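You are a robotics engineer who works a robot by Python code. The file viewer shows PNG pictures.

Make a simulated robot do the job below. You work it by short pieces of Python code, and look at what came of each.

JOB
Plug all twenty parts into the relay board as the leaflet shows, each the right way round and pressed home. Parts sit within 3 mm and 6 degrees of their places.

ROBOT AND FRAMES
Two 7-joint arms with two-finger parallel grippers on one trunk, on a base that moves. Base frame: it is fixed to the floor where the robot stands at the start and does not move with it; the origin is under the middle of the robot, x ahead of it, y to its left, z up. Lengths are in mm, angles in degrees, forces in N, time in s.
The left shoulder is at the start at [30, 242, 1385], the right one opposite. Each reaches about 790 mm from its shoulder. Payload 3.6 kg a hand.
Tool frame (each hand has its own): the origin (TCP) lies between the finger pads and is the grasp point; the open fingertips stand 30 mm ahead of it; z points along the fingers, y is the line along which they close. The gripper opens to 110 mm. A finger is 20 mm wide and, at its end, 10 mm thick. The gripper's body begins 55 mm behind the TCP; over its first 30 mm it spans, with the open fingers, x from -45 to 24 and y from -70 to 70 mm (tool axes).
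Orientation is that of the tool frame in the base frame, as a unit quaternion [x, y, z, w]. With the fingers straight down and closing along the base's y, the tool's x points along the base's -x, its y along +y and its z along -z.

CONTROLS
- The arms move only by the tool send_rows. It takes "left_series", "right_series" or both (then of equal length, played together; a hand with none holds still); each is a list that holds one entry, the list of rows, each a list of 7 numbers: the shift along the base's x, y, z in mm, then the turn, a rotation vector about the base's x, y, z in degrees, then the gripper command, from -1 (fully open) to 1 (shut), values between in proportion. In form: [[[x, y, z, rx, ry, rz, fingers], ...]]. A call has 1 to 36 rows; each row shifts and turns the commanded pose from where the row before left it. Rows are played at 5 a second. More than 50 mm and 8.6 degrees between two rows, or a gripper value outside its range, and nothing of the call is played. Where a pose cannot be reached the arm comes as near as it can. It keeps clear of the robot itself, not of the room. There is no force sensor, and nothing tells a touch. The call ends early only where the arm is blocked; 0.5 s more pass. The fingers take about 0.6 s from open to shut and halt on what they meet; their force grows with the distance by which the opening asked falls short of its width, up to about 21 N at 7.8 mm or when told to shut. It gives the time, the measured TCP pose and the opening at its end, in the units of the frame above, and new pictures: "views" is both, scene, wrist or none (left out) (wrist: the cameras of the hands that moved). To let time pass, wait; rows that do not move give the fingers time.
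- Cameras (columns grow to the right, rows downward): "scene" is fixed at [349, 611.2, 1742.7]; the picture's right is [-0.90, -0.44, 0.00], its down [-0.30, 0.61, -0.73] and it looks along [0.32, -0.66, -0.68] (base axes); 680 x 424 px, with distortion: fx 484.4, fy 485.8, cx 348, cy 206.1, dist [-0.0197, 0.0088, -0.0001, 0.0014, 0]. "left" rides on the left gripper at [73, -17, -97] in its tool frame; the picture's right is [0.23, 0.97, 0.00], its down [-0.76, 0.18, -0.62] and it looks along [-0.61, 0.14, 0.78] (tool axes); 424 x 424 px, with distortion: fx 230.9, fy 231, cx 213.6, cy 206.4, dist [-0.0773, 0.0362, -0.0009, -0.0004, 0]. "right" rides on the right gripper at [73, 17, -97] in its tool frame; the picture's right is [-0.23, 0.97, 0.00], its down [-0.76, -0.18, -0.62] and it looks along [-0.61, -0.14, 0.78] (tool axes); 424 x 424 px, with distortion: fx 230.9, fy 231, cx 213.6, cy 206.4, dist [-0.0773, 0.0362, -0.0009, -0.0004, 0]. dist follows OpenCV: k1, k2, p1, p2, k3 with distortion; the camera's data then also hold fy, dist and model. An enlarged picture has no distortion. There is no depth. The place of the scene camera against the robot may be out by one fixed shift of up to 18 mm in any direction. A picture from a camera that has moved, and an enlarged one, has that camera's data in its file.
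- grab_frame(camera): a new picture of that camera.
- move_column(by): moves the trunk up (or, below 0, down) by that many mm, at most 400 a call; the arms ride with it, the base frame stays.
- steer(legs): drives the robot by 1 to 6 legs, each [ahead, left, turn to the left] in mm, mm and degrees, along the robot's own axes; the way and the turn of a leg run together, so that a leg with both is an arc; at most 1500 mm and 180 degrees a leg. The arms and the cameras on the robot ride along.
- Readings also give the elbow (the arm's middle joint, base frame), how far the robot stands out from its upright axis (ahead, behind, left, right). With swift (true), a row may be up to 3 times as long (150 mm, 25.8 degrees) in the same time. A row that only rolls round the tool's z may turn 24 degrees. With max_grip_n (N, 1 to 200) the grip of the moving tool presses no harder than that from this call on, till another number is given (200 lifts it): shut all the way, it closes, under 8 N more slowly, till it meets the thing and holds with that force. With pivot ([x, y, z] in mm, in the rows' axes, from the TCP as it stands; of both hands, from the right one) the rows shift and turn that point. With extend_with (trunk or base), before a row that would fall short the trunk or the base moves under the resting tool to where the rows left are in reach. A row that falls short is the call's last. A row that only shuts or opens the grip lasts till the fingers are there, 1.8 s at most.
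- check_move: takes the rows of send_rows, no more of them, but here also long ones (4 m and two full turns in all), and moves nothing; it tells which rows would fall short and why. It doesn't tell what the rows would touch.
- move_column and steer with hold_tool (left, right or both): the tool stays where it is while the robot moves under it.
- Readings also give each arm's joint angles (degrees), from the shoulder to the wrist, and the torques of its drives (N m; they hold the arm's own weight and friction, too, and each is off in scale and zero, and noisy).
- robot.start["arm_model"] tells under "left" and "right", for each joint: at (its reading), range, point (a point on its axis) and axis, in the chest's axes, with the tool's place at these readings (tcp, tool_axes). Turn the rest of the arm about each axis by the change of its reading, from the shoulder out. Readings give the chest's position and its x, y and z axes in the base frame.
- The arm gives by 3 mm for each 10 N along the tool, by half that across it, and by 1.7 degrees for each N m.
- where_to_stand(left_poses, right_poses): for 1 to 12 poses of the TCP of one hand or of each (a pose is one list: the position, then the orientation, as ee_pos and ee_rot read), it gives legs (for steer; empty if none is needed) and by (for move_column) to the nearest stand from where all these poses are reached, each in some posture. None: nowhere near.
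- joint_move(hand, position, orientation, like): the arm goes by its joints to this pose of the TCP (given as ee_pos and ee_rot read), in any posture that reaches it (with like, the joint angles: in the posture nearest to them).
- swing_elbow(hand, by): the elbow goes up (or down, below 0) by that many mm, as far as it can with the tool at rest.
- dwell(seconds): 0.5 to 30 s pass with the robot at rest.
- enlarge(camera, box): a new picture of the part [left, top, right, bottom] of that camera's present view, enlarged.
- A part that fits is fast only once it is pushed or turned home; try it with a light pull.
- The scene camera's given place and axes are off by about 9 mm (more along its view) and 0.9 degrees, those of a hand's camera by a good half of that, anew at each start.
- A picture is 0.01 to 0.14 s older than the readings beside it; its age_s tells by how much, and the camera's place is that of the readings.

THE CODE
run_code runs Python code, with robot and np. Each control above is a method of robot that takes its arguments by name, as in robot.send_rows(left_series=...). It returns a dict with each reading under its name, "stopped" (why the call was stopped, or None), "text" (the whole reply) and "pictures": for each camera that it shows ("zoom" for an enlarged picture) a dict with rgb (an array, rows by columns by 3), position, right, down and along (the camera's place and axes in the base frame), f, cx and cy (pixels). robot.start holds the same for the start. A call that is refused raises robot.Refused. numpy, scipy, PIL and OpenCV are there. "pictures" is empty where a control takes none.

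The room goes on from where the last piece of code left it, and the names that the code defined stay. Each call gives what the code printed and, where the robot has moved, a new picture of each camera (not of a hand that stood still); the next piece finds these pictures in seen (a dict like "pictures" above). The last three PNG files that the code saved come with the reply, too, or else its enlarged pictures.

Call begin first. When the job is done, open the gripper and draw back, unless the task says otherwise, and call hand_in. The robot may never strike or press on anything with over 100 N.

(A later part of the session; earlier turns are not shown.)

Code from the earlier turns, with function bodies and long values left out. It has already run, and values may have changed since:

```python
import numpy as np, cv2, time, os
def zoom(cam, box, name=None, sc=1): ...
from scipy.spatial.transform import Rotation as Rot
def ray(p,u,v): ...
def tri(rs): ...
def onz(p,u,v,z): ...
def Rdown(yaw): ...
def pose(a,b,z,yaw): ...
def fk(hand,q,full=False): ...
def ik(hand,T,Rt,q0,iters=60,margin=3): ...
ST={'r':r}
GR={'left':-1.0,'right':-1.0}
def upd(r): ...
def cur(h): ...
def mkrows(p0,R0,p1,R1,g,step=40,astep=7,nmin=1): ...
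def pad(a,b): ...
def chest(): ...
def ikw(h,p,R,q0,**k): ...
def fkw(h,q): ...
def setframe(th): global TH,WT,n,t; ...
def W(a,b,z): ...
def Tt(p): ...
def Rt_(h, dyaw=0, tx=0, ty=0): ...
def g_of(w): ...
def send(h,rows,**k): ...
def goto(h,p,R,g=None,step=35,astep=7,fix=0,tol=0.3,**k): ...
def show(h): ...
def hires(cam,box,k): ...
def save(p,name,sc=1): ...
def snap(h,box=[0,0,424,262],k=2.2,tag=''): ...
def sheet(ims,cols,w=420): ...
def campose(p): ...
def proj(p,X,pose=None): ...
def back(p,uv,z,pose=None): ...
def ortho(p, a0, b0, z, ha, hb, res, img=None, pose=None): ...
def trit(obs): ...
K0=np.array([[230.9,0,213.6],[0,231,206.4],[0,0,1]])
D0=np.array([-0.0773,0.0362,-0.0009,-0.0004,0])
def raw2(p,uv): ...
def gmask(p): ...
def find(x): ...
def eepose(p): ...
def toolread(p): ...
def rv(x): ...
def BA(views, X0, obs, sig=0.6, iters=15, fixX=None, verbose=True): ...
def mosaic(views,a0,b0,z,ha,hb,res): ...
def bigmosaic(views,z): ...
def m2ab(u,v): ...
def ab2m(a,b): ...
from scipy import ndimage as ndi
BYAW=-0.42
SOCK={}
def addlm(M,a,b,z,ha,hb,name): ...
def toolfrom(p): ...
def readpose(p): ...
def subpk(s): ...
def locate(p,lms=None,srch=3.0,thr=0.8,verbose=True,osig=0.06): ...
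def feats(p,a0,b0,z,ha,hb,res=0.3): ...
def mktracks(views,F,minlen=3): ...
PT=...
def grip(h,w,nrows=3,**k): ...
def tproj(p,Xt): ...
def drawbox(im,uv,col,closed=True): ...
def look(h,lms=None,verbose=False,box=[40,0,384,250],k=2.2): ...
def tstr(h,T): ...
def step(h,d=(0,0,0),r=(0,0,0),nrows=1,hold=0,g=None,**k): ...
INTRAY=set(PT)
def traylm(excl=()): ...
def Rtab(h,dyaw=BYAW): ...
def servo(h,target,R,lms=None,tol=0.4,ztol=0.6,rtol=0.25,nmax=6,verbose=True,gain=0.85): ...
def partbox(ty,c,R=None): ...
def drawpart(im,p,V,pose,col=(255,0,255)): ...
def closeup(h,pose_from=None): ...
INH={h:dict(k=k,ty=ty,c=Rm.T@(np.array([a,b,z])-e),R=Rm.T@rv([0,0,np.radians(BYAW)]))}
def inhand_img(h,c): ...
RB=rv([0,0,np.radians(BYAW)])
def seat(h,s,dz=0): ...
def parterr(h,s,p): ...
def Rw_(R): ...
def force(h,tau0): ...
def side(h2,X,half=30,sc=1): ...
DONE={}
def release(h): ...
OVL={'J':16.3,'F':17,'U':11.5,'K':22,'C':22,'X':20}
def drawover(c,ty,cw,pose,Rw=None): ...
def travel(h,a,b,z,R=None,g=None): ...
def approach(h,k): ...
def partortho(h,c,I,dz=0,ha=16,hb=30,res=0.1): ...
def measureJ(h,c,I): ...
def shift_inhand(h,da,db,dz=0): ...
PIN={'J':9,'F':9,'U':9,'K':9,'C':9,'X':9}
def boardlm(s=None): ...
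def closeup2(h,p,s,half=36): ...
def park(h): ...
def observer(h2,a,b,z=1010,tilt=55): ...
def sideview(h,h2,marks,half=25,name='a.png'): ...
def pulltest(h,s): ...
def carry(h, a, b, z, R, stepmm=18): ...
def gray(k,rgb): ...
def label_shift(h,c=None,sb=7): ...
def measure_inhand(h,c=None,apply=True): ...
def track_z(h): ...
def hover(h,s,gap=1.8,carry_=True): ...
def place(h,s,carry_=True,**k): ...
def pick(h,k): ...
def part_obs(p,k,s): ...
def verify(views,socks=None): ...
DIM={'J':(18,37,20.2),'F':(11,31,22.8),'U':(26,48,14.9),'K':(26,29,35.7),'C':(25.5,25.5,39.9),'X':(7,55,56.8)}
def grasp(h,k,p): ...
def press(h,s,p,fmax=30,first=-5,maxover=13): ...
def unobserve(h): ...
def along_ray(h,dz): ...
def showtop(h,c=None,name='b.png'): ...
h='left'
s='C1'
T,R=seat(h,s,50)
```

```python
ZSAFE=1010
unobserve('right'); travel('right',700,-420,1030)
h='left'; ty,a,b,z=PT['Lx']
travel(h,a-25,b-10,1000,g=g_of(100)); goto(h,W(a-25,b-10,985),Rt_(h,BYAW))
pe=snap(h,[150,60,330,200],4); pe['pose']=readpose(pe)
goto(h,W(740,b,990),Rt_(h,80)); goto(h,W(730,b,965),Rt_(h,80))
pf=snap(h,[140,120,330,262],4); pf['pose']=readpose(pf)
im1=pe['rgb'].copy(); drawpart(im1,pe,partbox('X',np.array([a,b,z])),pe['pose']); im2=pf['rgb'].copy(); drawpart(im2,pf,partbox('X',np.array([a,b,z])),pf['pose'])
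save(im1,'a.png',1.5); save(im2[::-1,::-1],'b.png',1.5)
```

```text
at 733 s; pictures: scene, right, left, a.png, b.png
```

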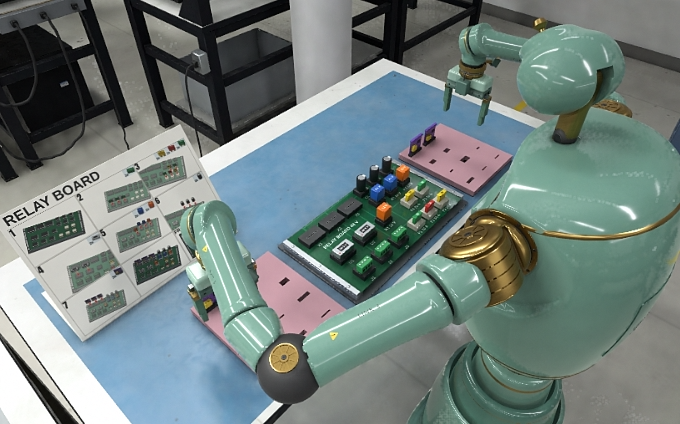

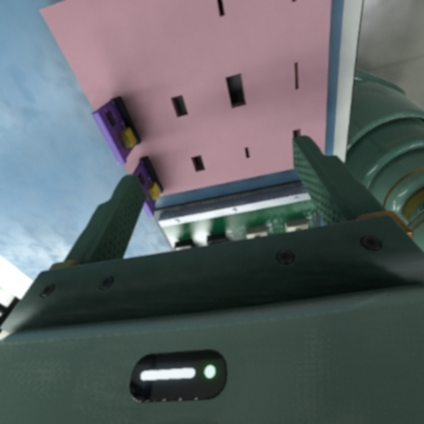

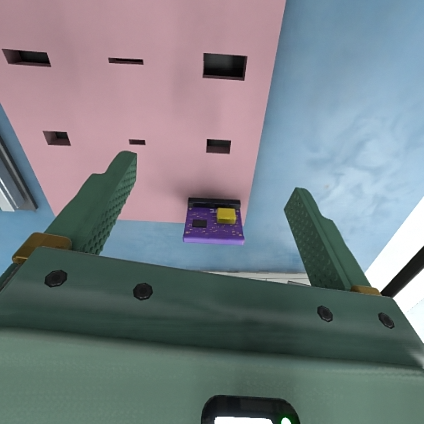

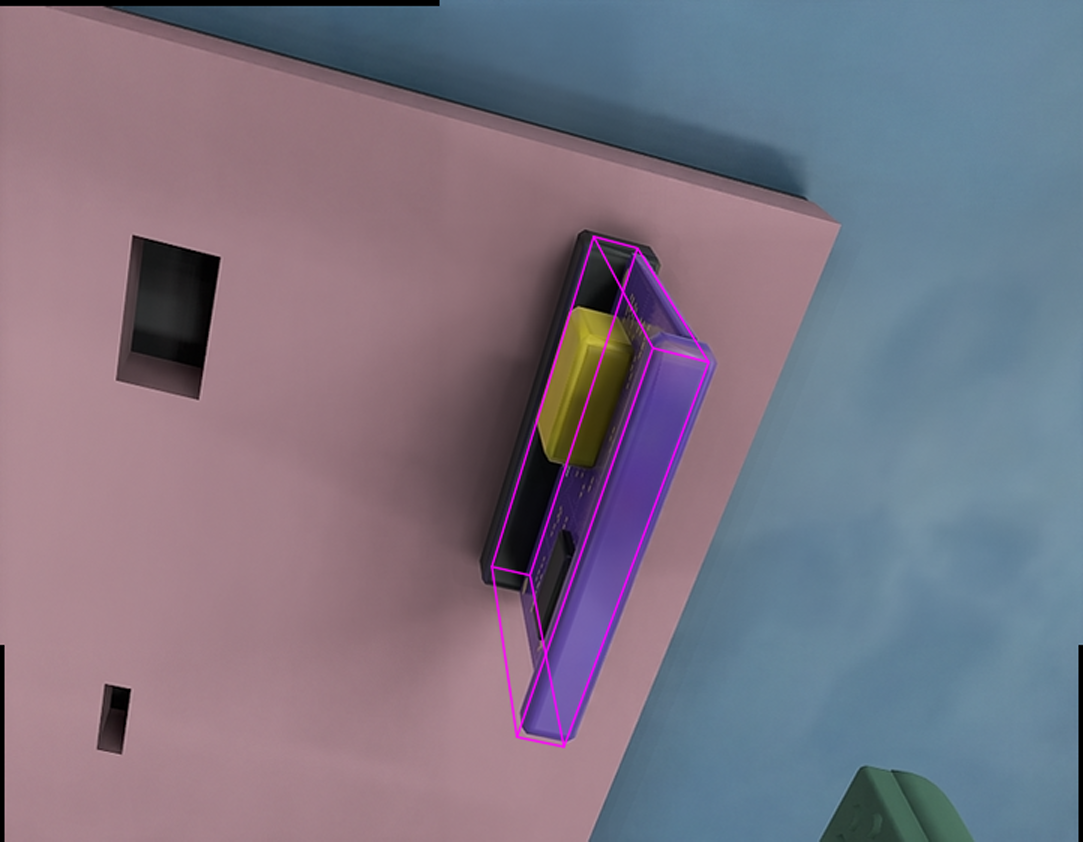

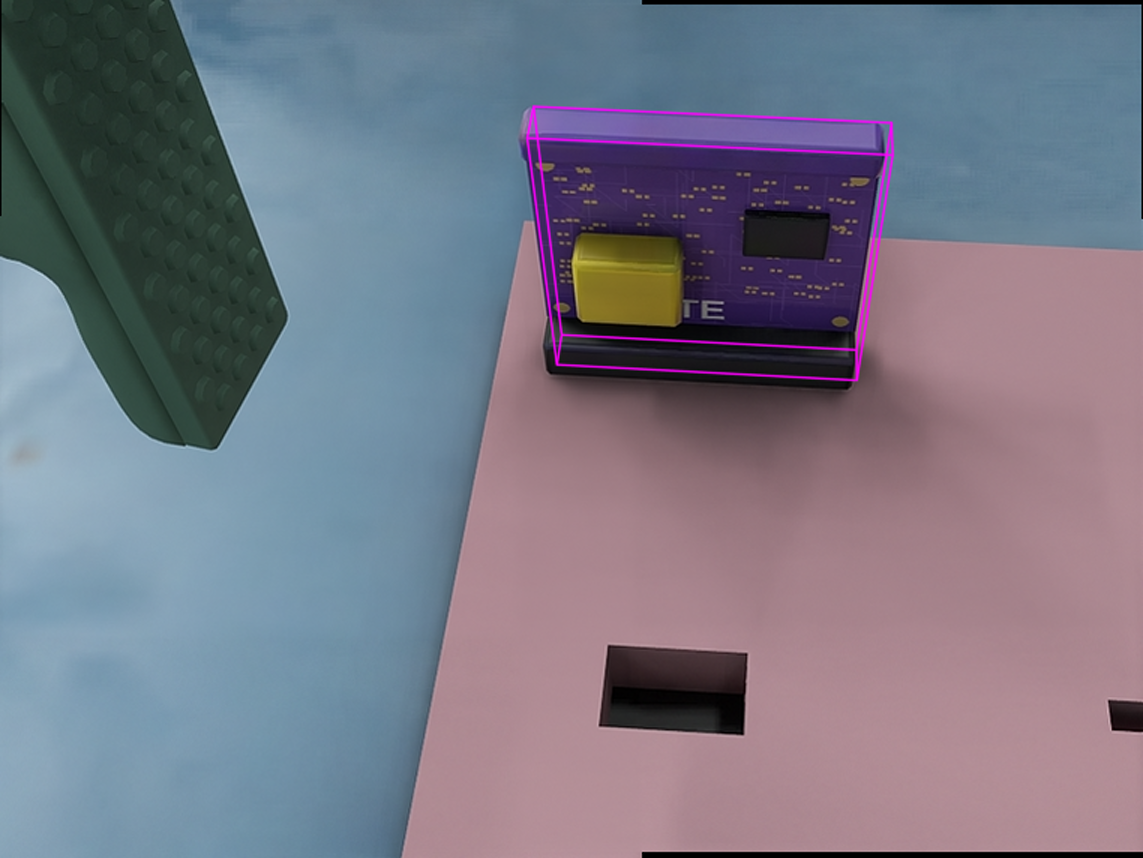

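```python
DIM['X']=(8,56,56.8); OVL['X']=18
PT['Lx']=('X',806.6,393.4,917.9)
_label_shift=label_shift
def bar_end(h,c):
    I=INH[h]; o=partortho(h,c,I,ha=6,hb=40).astype(float); sg=1 if h=='left' else -1
    pr=o[50:71].mean(0); pr=pr[400:] if sg>0 else pr[400::-1]
    sc=np.minimum(pr[:,2]-pr[:,0],pr[:,0]-pr[:,1])
    ref=np.median(pr[200:240],0); idx=np.nonzero(sc[200:]<min(4,0.3*np.median(sc[200:240])))[0]
    return (200+idx[0])/10 if len(idx) else None
def label_shift(h,c=None,sb=7):
    I=INH[h]
    if I['ty']!='X': return _label_shift(h,c,sb)
    c=closeup(h) if c is None else c
    e_=bar_end(h,c)
    if e_ is None or abs(e_-27.5)>sb+1: print('  bar end not found',e_); return None
    return np.array([-(e_-I.get('end',27.5)),0,0]),1.0
def closeup(h,pose_from=None):
    big=h in INH and INH[h]['ty']=='X' or BIG[0]
    box=([158,125,278,245] if h=='left' else [148,115,268,235]) if big else ([168,135,268,235] if h=='left' else [158,130,258,230])
    z=zoom(h,box); z['hand']=h; z['ee']=cur(h); z['w']=ST['r'][h+'_width']; return z
BIG=[True]
goto(h,W(740,b,1000),Rt_(h,80)); goto(h,W(780,b,1010),Rt_(h,BYAW),g=g_of(22))
k='Lx'; p=approach(h,k); c=closeup(h); save(drawover(c,'X',np.array(PT[k][1:]),p['pose']),'a.png')
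```

```text
servo 0 err [-1.33 -2.69 -4.  ] rot [ 0.28  0.11 -0.17] nlm 0
  servo 1 err [ 0.66 -1.11 -1.3 ] rot [ 0.28  0.1  -0.22] nlm 0
  servo 2 err [0.7  1.14 0.12] rot [-0.1  -0.32  0.28] nlm 0
  servo 3 err [ 0.42 -0.9  -0.01] rot [ 0.41  0.08 -0.18] nlm 0
  servo 0 err [-2.08 -1.59  0.49] rot [ 0.34  0.07 -0.29] nlm 0
  servo 1 err [1.05 1.43 0.3 ] rot [-0.37  0.14  0.25] nlm 0
  servo 2 err [ 0.09 -0.15  0.32] rot [0.03 0.06 0.  ] nlm 0
at 744 s; pictures: scene, left, a.png
```

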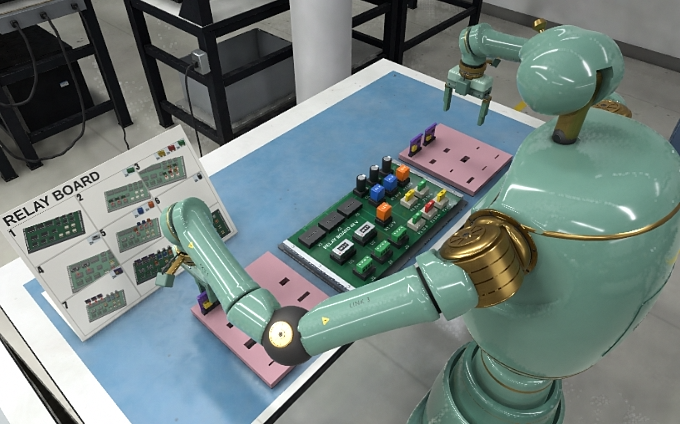

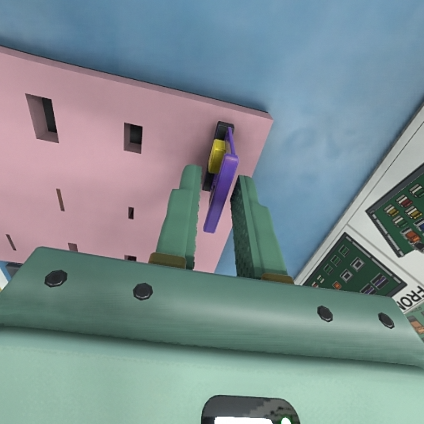

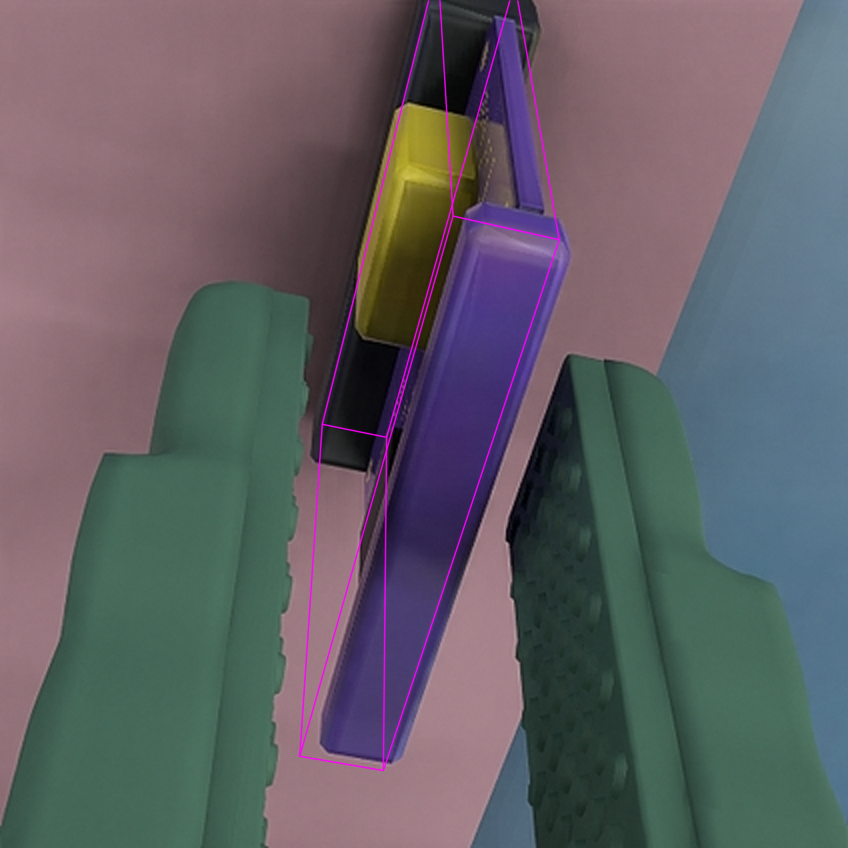

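```python
def R0_(h): return np.array([[0,1,0],[1,0,0],[0,0,-1.]]) if h=='left' else np.array([[0,-1,0],[-1,0,0],[0,0,-1.]])
def bar_lat(h,c,I):
    # lateral place of the bar from its far end's outline
    o=partortho(h,c,I,ha=8,hb=40).astype(float); sg=1 if h=='left' else -1
    seg=o[:,400+sg*215:400+sg*255:sg].mean(1); sc=np.minimum(seg[:,2]-seg[:,0],seg[:,0]-seg[:,1]); m=sc>0.4*np.median(sc[70:90])
    lab,_=ndi.label(m); ii=np.nonzero(lab==lab[80])[0]; return (80-ii[0])/10,(80-ii[-1])/10
def center_card(h,k):
    for i in range(6):
        p=look(h,[]); I=dict(c=np.array([0,0,p['tool'][0][2]-PT[k][3]]),R=R0_(h),ty='X',k=k); INH[h]=I
        c=closeup(h); back,front=bar_lat(h,c,I); e_=bar_end(h,c); da=back-4.0; db=(27.5-e_)*(1 if h=='left' else -1)
        print('  z %.2f bar edges %.1f %.1f end %.1f'%(I['c'][2],back,front,e_),'da %.2f db %.2f'%(da,db))
        if abs(da)<0.35 and abs(db)<1.0: break
        step(h,(0.8*da,0.7*db,0),hold=1)
    o=partortho(h,c,I,ha=14,hb=50); cv2.rectangle(o,(500-280,100),(500+280,180),(255,0,255),1); save(o,'c.png',1.2)
    return p
p=center_card('left','Lx')
```

```text
z 11.68 bar edges 4.9 -2.6 end 27.2 da 0.90 db 0.30
  z 11.69 bar edges 4.9 -2.7 end 27.2 da 0.90 db 0.30
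  z 11.64 bar edges 4.9 -2.6 end 27.2 da 0.90 db 0.30
  z 11.29 bar edges 3.5 -3.9 end 27.4 da -0.50 db 0.10
  z 11.39 bar edges 4.0 -3.9 end 27.2 da 0.00 db 0.30
at 746 s; pictures: scene, c.png
```

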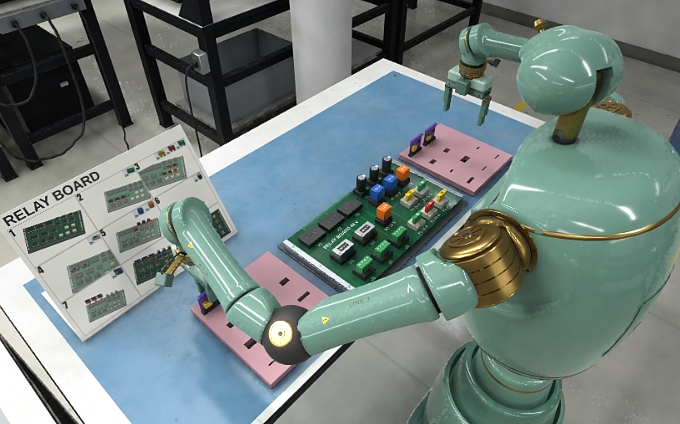

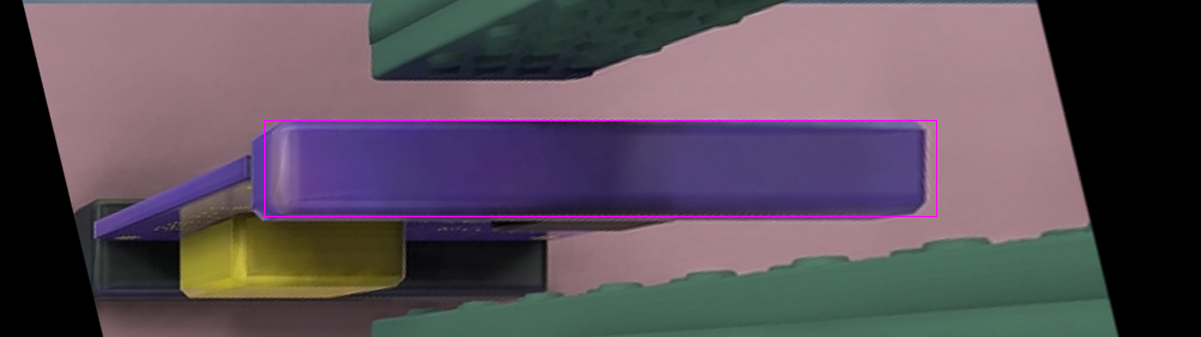

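```python
def grasp_card(h,k,p):
    ty,a,b,z=PT[k]; I=INH[h]; zpre=I['c'][2]
    r=send(h,[[0,0,0,0,0,0,1]]*2); p1=look(h,[]); e,Rm=p1['tool']
    dr=Rot.from_matrix(Rm.T@RB@R0_(h).T).as_rotvec()
    I.update(c=np.array([0,0.1 if h=='left' else -0.25,(zpre+e[2]-z)/2]),R=rv([0,dr[1],0])@R0_(h),end=26.6)
    I['ref']=closeup(h); measure_inhand(h,I['ref']); print('width',r[h+'_width'],bar_lat(h,I['ref'],I))
    step(h,(0,0,16),nrows=6); track_z(h); r=step(h,(0,0,23),nrows=4,hold=1); INTRAY.discard(k); print(track_z(h),r[h+'_width'])
    os_=[]
    for c in (I['ref'],closeup(h)):
        o=partortho(h,c,I,ha=14,hb=50); cv2.rectangle(o,(500-280,100),(500+280,180),(255,0,255),1); os_.append(o)
    save(np.vstack(os_),'c.png',1.2)
grasp_card('left','Lx',p)
```

```text
bar end not found 20.0
width 7.1 (np.float64(7.9), np.float64(-8.0))
  slid along fingers by 9.21 [ 0.    0.1  20.66]
  slid along fingers by 10.00 [ 0.    0.1  30.66]
10.0 7.1
at 749 s; pictures: scene, left, c.png
```

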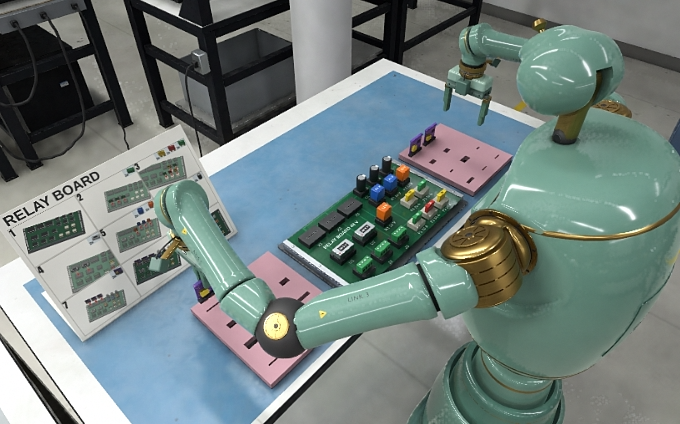

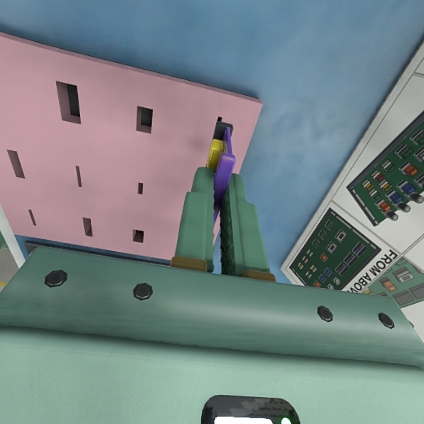

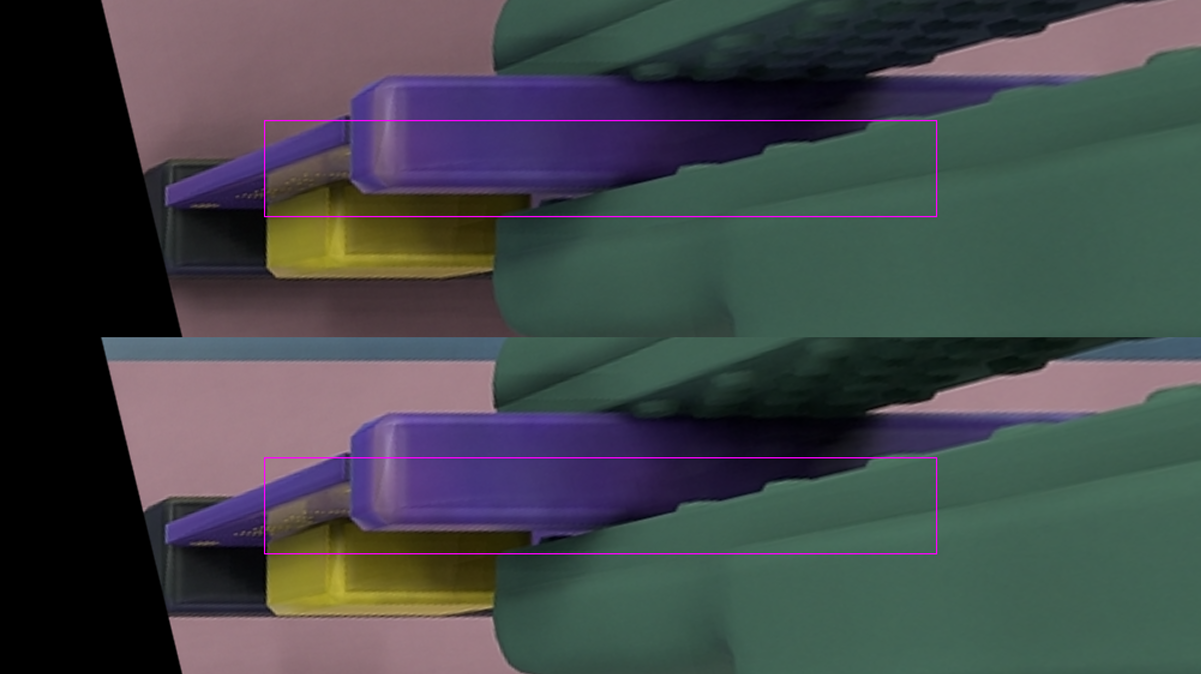

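```python
def card_ortho(h,c,I,name=None):
    o=partortho(h,c,I,ha=14,hb=50); return o
def near_patch(h,c,I,ma=0,mb=0):
    o=partortho(h,c,I,ha=8,hb=45,res=0.1).astype(np.float32); sg=1 if h=='left' else -1
    if sg<0: o=o[:,::-1]
    return o[80-42-ma:80+42+ma+1,450-325-mb:450-255+mb+1]
def label_shift(h,c=None,sb=7):
    I=INH[h]
    if I['ty']!='X': return _label_shift(h,c,sb)
    c=closeup(h) if c is None else c
    f_=lambda o: cv2.GaussianBlur(np.ascontiguousarray(o[...,2]-o[...,1]),(0,0),1.2)
    s_=cv2.matchTemplate(f_(near_patch(h,c,I,12,sb*10)),f_(I['tmpl']),cv2.TM_CCOEFF_NORMED); pk=subpk(s_)
    if pk is None or pk[2]<0.7: print('  bar end not found',pk); return None
    dx=-(pk[0]-sb*10)/10; da=-(pk[1]-12)/10
    return np.array([dx,da*(1 if h=='left' else -1),0]),pk[2]
def showcard(h,cs,name='c.png'):
    os_=[]
    for c in cs:
        o=partortho(h,c,INH[h],ha=14,hb=50); cv2.rectangle(o,(500-280,100),(500+280,180),(255,0,255),1); os_.append(o)
    save(np.vstack(os_),name,1.2)
h='left'; I=INH[h]; I['c']=np.array([-0.6,0.1,11.45]); I['tmpl']=near_patch(h,I['ref'],I)
print(label_shift(h)); showcard(h,[closeup(h)])
```

```text
(array([ 0., -0.,  0.]), 0.9962455630302429)
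at 749 s; pictures: c.png
```

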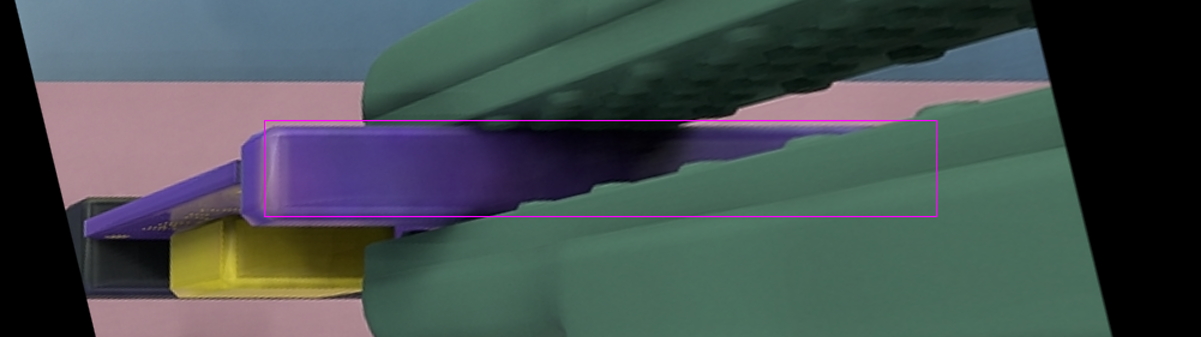

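```python
ZSAFE=1025
h='left';s='X1'; shift_inhand(h,0,0.4); I['tmpl']=near_patch(h,closeup(h),I)
T,R=seat(h,s,26); carry(h,*T,Rw_(R))
observer('right',740,-90,z=1030)
sideview('left','right',[(0,16),(0,-16)],half=38,name='b.png')
```

```text
carried to [ 807.13  394.75 1024.6 ] slip 0.0 w 7.1
  carried to [ 782.4   107.25 1024.3 ] slip -0.03 w 7.1
  carried to [781.51 108.26 976.1 ] slip -0.02 w 7.1
locate: 12/12 lm, res 0.02 mm, shift [-0.23  0.19 -0.36] rot [ 0.05 -0.01 -0.04] sd [0.16 0.11 0.2 ]
locate: 12/12 lm, res 0.04 mm, shift [0.05 0.05 0.44] rot [-0.05  0.03  0.02] sd [0.16 0.12 0.19]
at 761 s; pictures: scene, right, left, b.png
```

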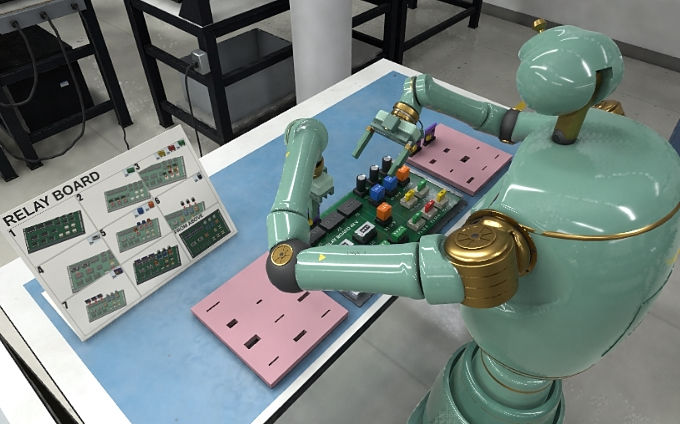

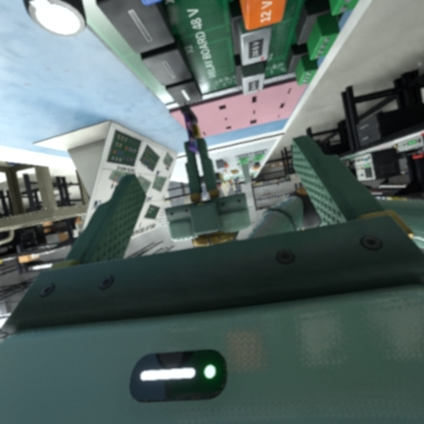

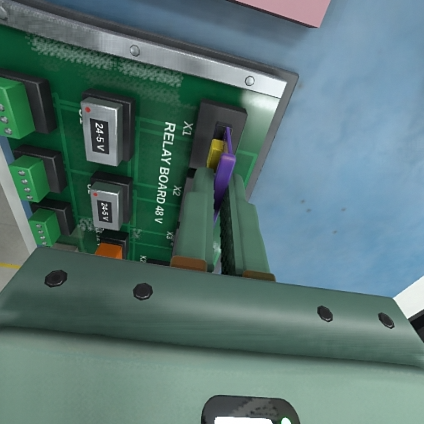

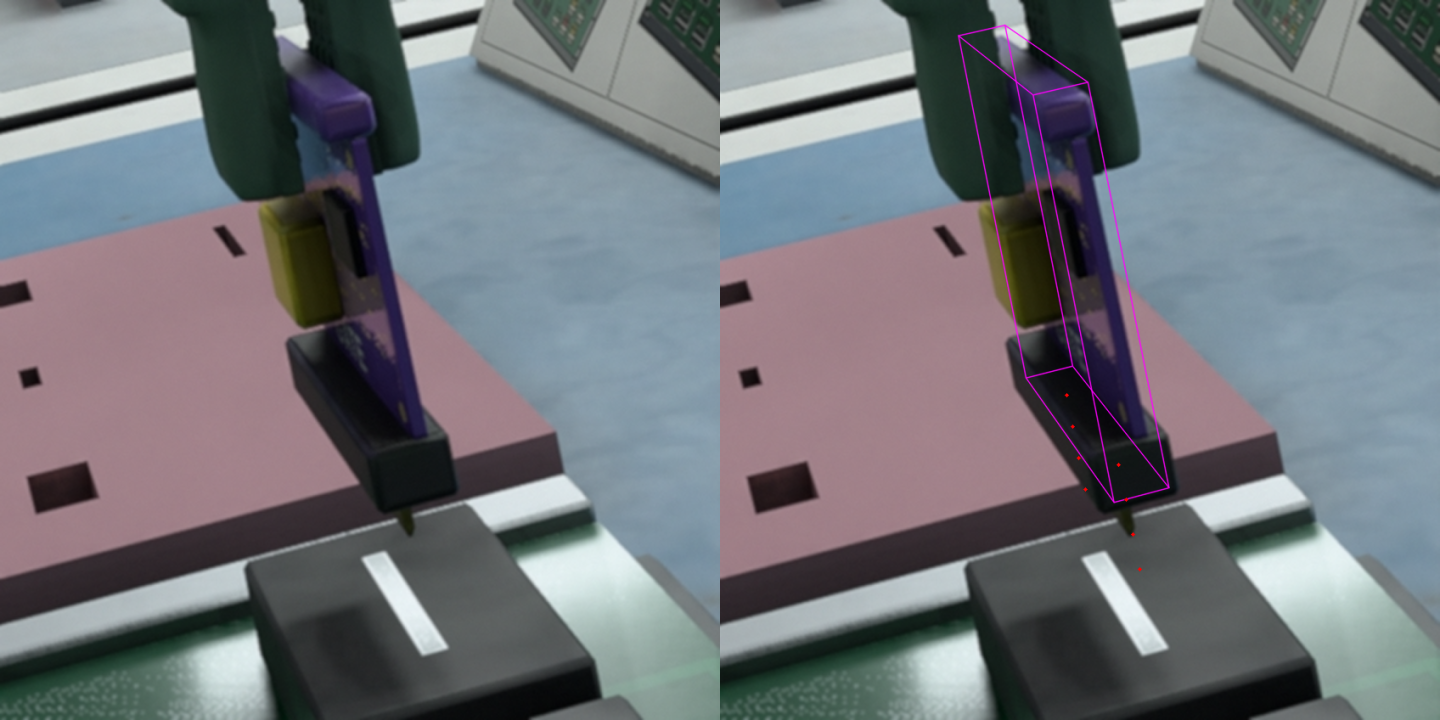

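```python
def cardlines(im,c,cw,Rw,pose):
    def box(wa,wb,z0,z1,col,ca=0):
        v=np.array([[ca+sa*wa/2,sb*wb/2,zz] for zz in (z0,z1) for sa,sb in ((1,1),(1,-1),(-1,-1),(-1,1))])@Rw.T+cw; drawpart(im,c,v,pose,col)
    box(8,56,0,-6,(255,0,255)); box(12,56,-48.8,-56.8,(0,255,255)); box(0.01,32,-56.8,-65.8,(255,0,0))
def up(zz,sc):
    return cv2.resize(zz['rgb'],None,fx=sc,fy=sc,interpolation=cv2.INTER_CUBIC),dict(zz,f=zz['f']*sc,cx=(zz['cx']+.5)*sc-.5,cy=(zz['cy']+.5)*sc-.5)
def zoomat(h2,pose,X,half):
    C,Rc=pose; uv=cv2.projectPoints(((np.array(X)-C)@Rc).reshape(1,3),np.zeros(3),np.zeros(3),K0,D0)[0].ravel()
    return zoom(h2,[uv[0]-half,uv[1]-half,uv[0]+half,uv[1]+half])
def cardviews(h,h2,name='b.png'):
    pl=look(h,boardlm()); po=look(h2,boardlm()); e,Rm=pl['tool']; I=INH[h]; cw=e+Rm@I['c']; Rw=Rm@I['R']; sg=1 if h=='left' else -1; ims=[]
    for hh,pp,X,half,rot in ((h2,po,cw+[0,-sg*20,-4],14,1),(h2,po,cw+[0,-sg*15,-57],16,1),(h,pl,cw+[0,sg*27,-20],25,0)):
        im,c2=up(zoomat(hh,pp['pose'],X,half),1.13); im=(255*(im/255.)**0.7).astype(np.uint8); cardlines(im,c2,cw,Rw,pp['pose']); ims.append(im[::-1,::-1] if rot else im)
        print('px/mm %.1f'%(c2['f']/np.linalg.norm(X-pp['pose'][0])),end=' ')
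    save(np.hstack(ims),name)
cardviews('left','right','a.png')
along_ray('left',0.9); INH['left']['c'][0]+=0.23; print(INH['left']['c'])
cardviews('left','right','b.png')
```

```text
px/mm 12.3 px/mm 9.9 px/mm 15.7 [-0.62  0.27 12.35]
px/mm 12.3 px/mm 9.9 px/mm 15.6
at 761 s; pictures: a.png, b.png
```

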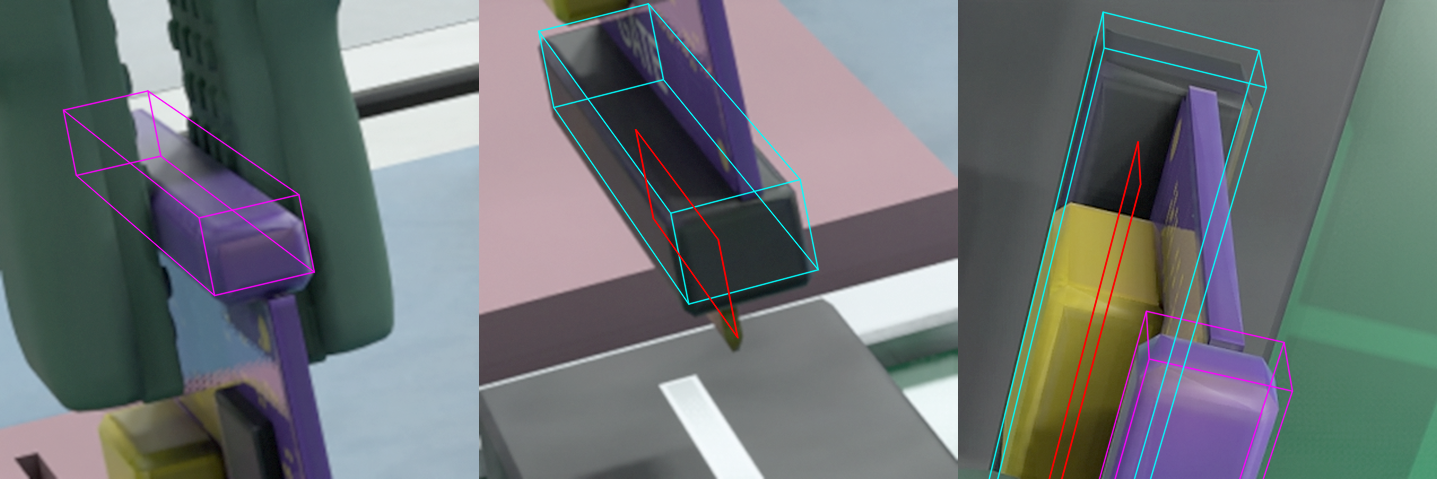

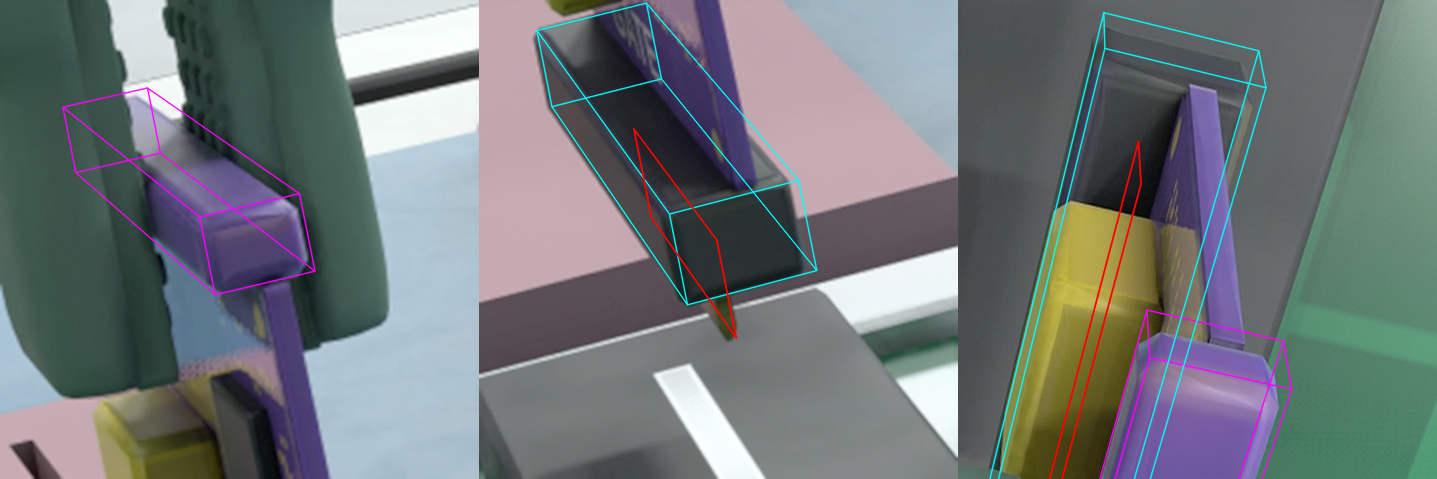

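```python
I=INH['left']; I['c']=np.array([-1.25,-0.15,12.2]); I['tmpl']=near_patch('left',closeup('left'),I); XT={'left':I['tmpl']}
PIN['X']=9.2
cardviews('left','right','b.png')
```

```text
px/mm 12.3 px/mm 9.9 px/mm 15.6
at 761 s; pictures: b.png
```

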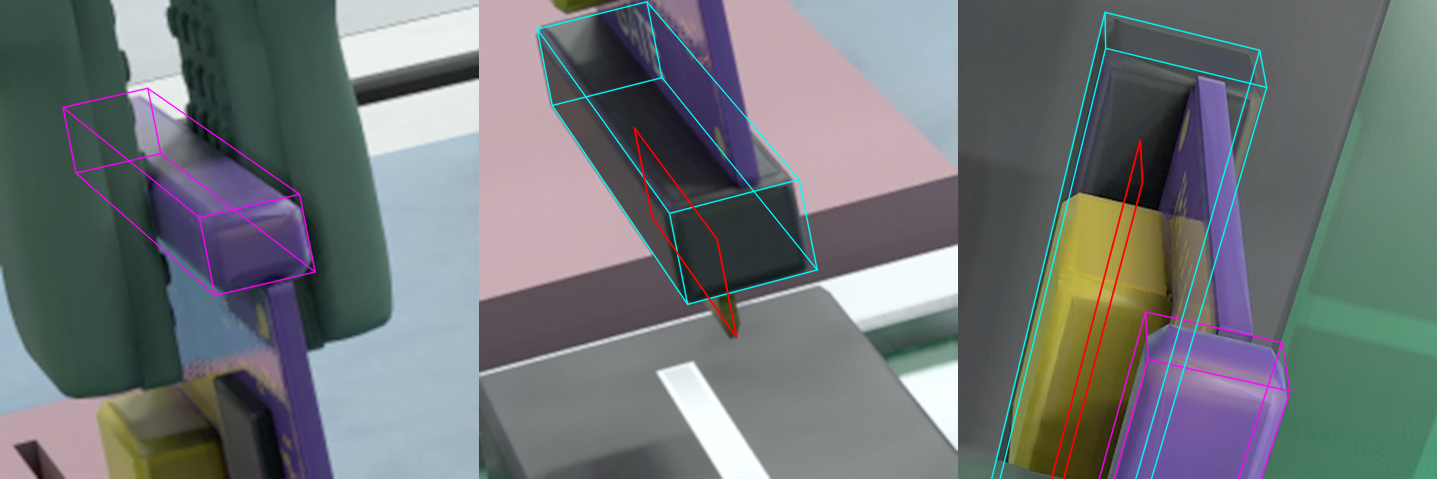

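```python
I['c'][1]=-0.05
step('left',(0,0,-6),nrows=2,hold=1)
p=hover('left','X1',carry_=False); cardviews('left','right','a.png')
ok=press('left','X1',p,fmax=26,maxover=11); print(ok); cardviews('left','right','b.png')
```

```text
servo 0 err [-0.25  2.24 -0.59] rot [ 0.03 -0.09  0.  ] nlm 12
  servo 1 err [-0.29  0.11 -0.17] rot [-0.01 -0.01 -0.  ] nlm 12
  servo 0 err [0.45 0.06 0.48] rot [ 0.03 -0.1   0.02] nlm 11
  servo 1 err [-0.15 -0.62  0.62] rot [ 0.01 -0.08  0.02] nlm 11
  servo 2 err [-0.   -0.05  0.33] rot [ 0.03 -0.08 -0.02] nlm 11
hover [-0.09  0.01 10.68] [-0.03  0.08  0.02]
px/mm 12.1 px/mm 9.7 px/mm 15.6   over 2.2 part [0.41 0.31 7.87] rot [-0.06  0.01 -0.02] nlm 10 F [ 0.75 -1.36  4.49] tip 46.9
  over 4.1 part [ 0.41 -0.26  6.78] rot [-0.11 -0.17 -0.01] nlm 10 F [ 2.7  -2.28  6.88] tip 45.8
  over 5.7 part [ 0.51 -0.3   5.38] rot [-0.13 -0.26  0.  ] nlm 10 F [ 0.25 -1.07 11.05] tip 44.4
  over 7.8 part [ 0.66 -0.32  4.48] rot [-0.15 -0.38 -0.  ] nlm 10 F [-1.72  0.   16.97] tip 43.5
  over 6.5 part [ 0.73 -0.42  0.16] rot [-0.05 -0.51  0.07] nlm 10 F [-0.49  0.04 14.58] tip 39.2
  over 8.4 part [ 0.94 -0.44  0.09] rot [-0.07 -0.41  0.04] nlm 10 F [ 0.72 -0.71 15.77] tip 39.1
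True
px/mm 11.9 px/mm 9.5 px/mm 15.6
at 769 s; pictures: scene, left, a.png, b.png
```

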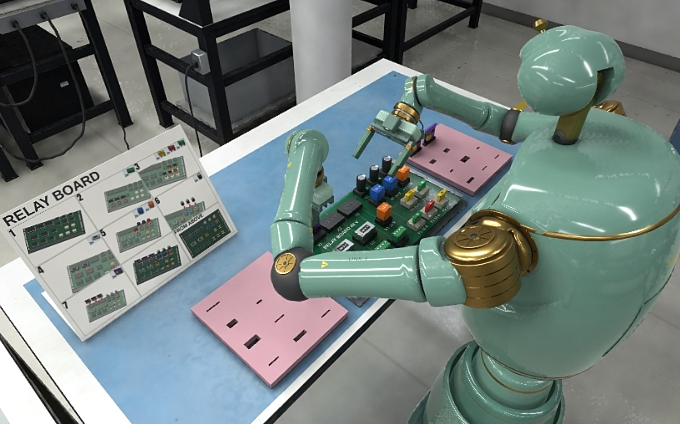

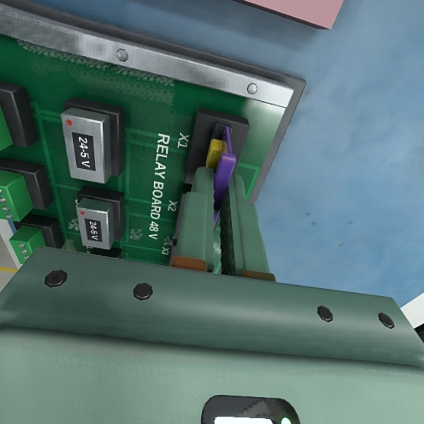

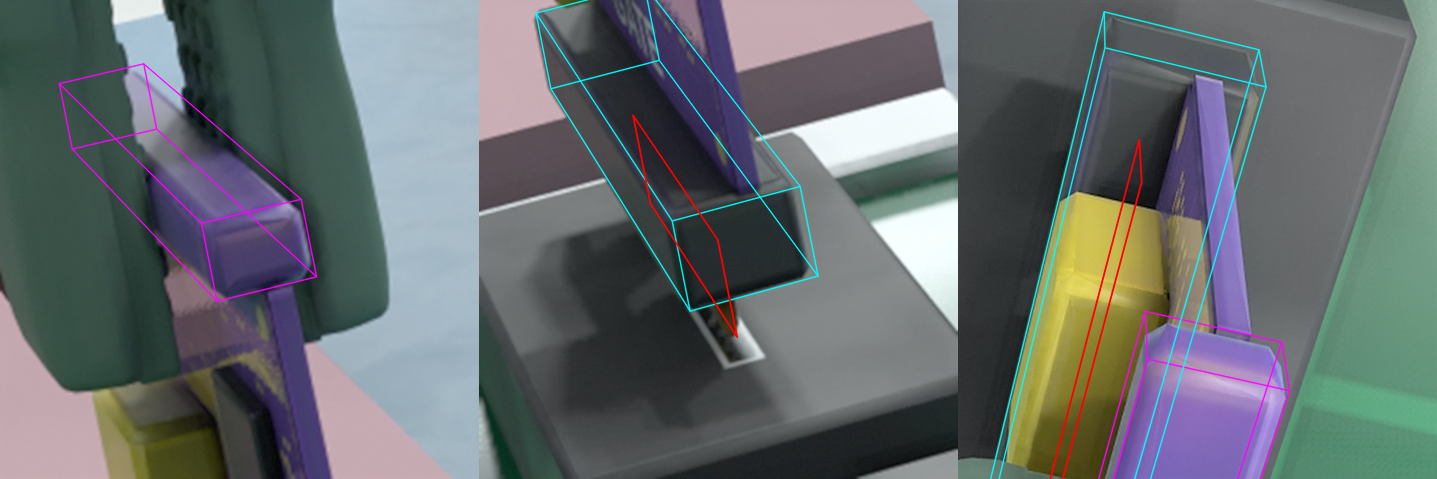

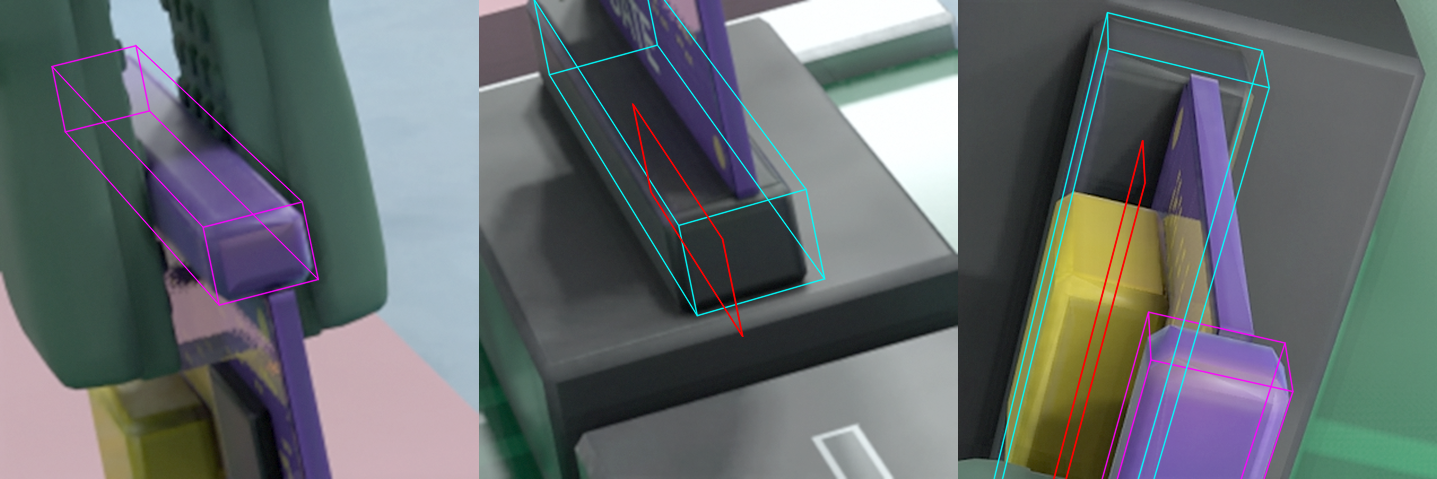

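```python
h='left';s='X1'
ok,im=pulltest(h,s); print(ok); assert ok
release(h); DONE[s]='Lx'
travel('left',720,300,1030)
unobserve('right')
p0,R0=cur('right')
for s_ in ('X2','X3'):
    rows=mkrows(p0,R0,W(*SOCK[s_],1025),Rt_('right',BYAW),GR['right'])+[[0,0,-43,0,0,0,GR['right']]]*2
    print(s_,robot.check_move(right_series=[rows])['text'], ikw('right',W(*SOCK[s_],945),Rt_('right'),ST['r']['right_joint angles']))
BIG[0]=True
h='right';k='Rx1'; p=approach(h,k); p=center_card(h,k)
```

```text
pull: part [ 0.56 -0.43  0.15] rot [-0.08 -0.2  -0.  ] F [ 2.39 -2.13 -5.94]
True
X2 every row is in reach (array([  84.89,  -11.75,  -76.89,   54.49,  108.78, -116.42,   12.42]), True)
X3 every row is in reach (array([  83.71,    2.34,  -77.17,   71.52,  112.33, -118.95,   16.47]), True)
  servo 0 err [-0.85 -2.66 -2.08] rot [ 0.28 -0.41  0.1 ] nlm 2
  servo 1 err [-0.18  0.16 -0.12] rot [ 0.02 -0.13  0.14] nlm 2
  servo 0 err [-1.04  0.9  -0.84] rot [ 0.02 -0.13 -0.  ] nlm 0
  servo 1 err [-0.78 -0.62  0.43] rot [ 0.05 -0.06  0.03] nlm 0
  servo 2 err [-0.44 -0.14 -0.08] rot [ 0.04 -0.06  0.03] nlm 0
  z 12.08 bar edges 4.6 -2.9 end 26.6 da 0.60 db -0.90
  z 13.54 bar edges 4.3 -3.3 end 27.8 da 0.30 db 0.30
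at 785 s; pictures: scene, right, left, c.png
```

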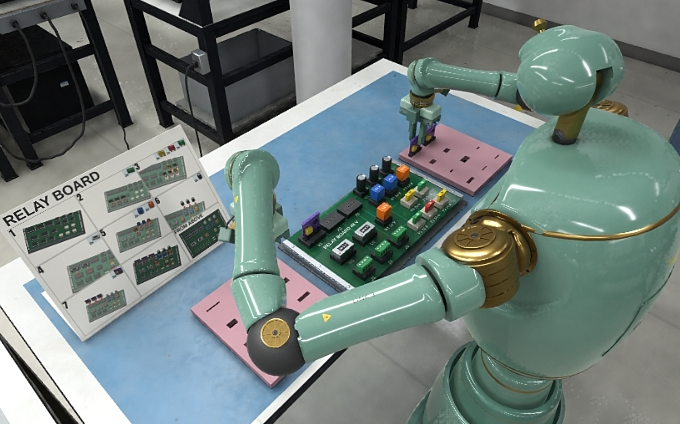

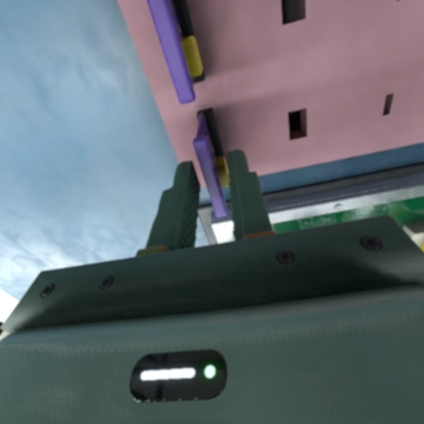

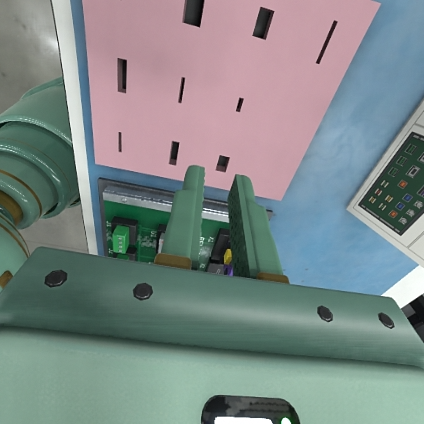

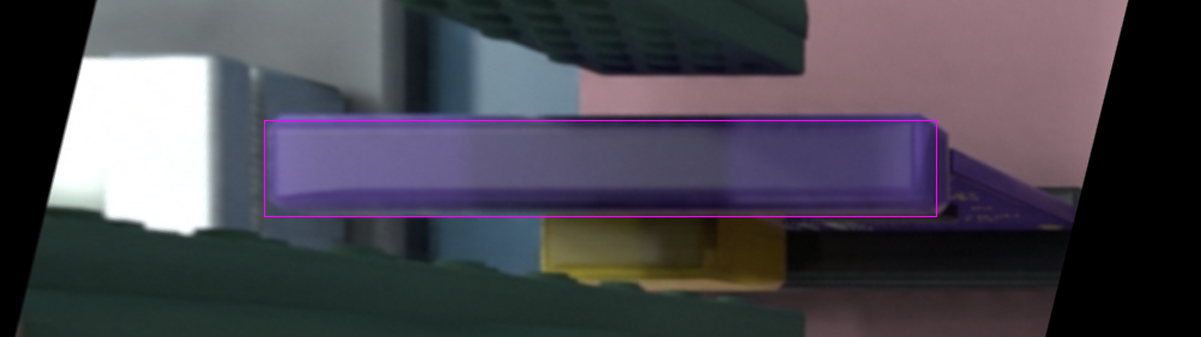

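```python
def grasp_card(h,k,p):
    ty,a,b,z=PT[k]; I=INH[h]; zpre=I['c'][2]
    r=send(h,[[0,0,0,0,0,0,1]]*2); p1=look(h,[]); e,Rm=p1['tool']
    dr=Rot.from_matrix(Rm.T@RB@R0_(h).T).as_rotvec()
    I.update(c=np.array([0,0.,(zpre+e[2]-z)/2+0.4]),R=rv([0,dr[1],0])@R0_(h),tmpl=XT['left'])
    I['ref']=closeup(h); measure_inhand(h,I['ref']); print('width',r[h+'_width']); I['tmpl']=near_patch(h,I['ref'],I)
    step(h,(0,0,16),nrows=6); print(track_z(h)); r=step(h,(0,0,23),nrows=4,hold=1); INTRAY.discard(k); print(track_z(h),r[h+'_width'])
    showcard(h,[I['ref'],closeup(h)])
grasp_card('right','Rx1',p)
s='X2'; T,R=seat(h,s,26); carry(h,*T,Rw_(R))
```

```text
in-hand shift (tool) [-2.47 -0.19  0.  ] score 0.78
  c [-2.47 -0.19 13.79]
width 7.0
0.02
0.05 7.0
  carried to [ 801.13 -358.67 1024.6 ] slip -0.04 w 7.0
  carried to [ 782.14   37.51 1021.2 ] slip -0.01 w 7.0
  carried to [782.31  36.11 977.6 ] slip -0.02 w 7.0
at 797 s; pictures: scene, right, c.png
```

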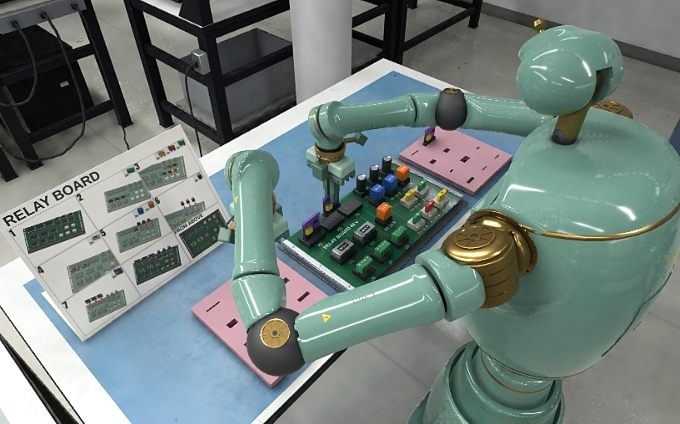

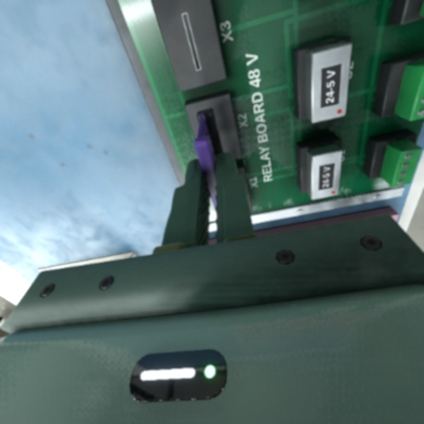

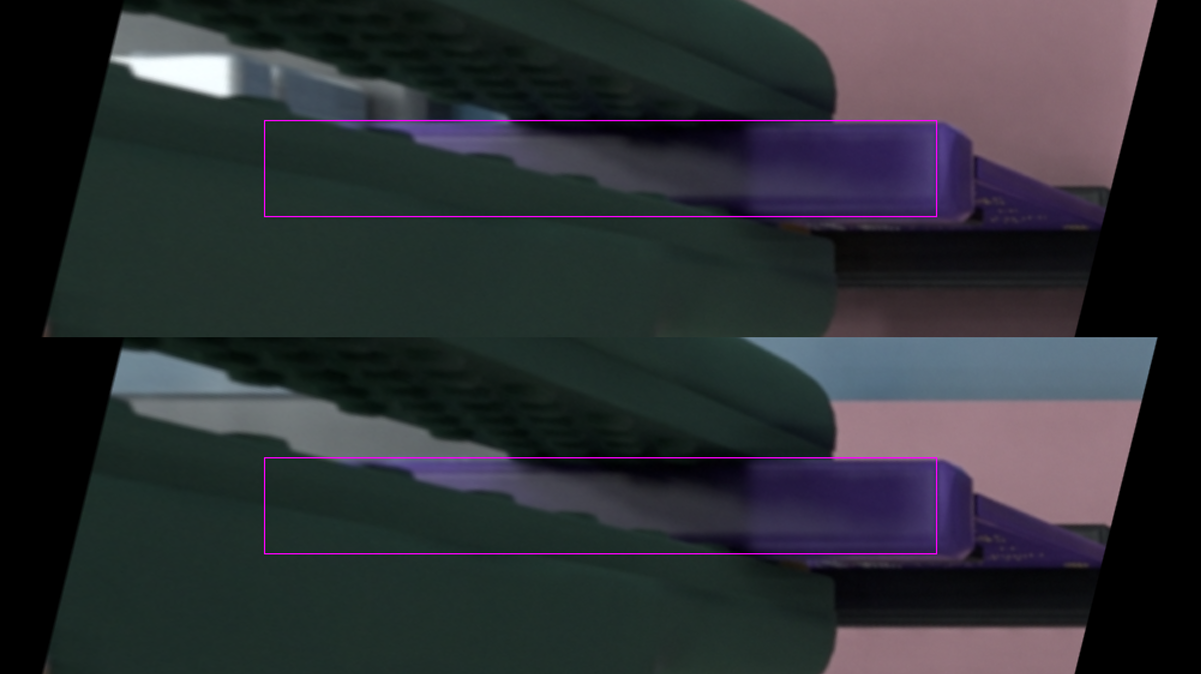

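```python
I=INH['right']; I['c'][0]=-1.2; I['tmpl']=near_patch('right',closeup('right'),I)
observer('left',700,215,z=1030)
cardviews('right','left','b.png')
```

```text
px/mm 12.6 px/mm 10.2 px/mm 15.0
at 801 s; pictures: scene, left, b.png
```

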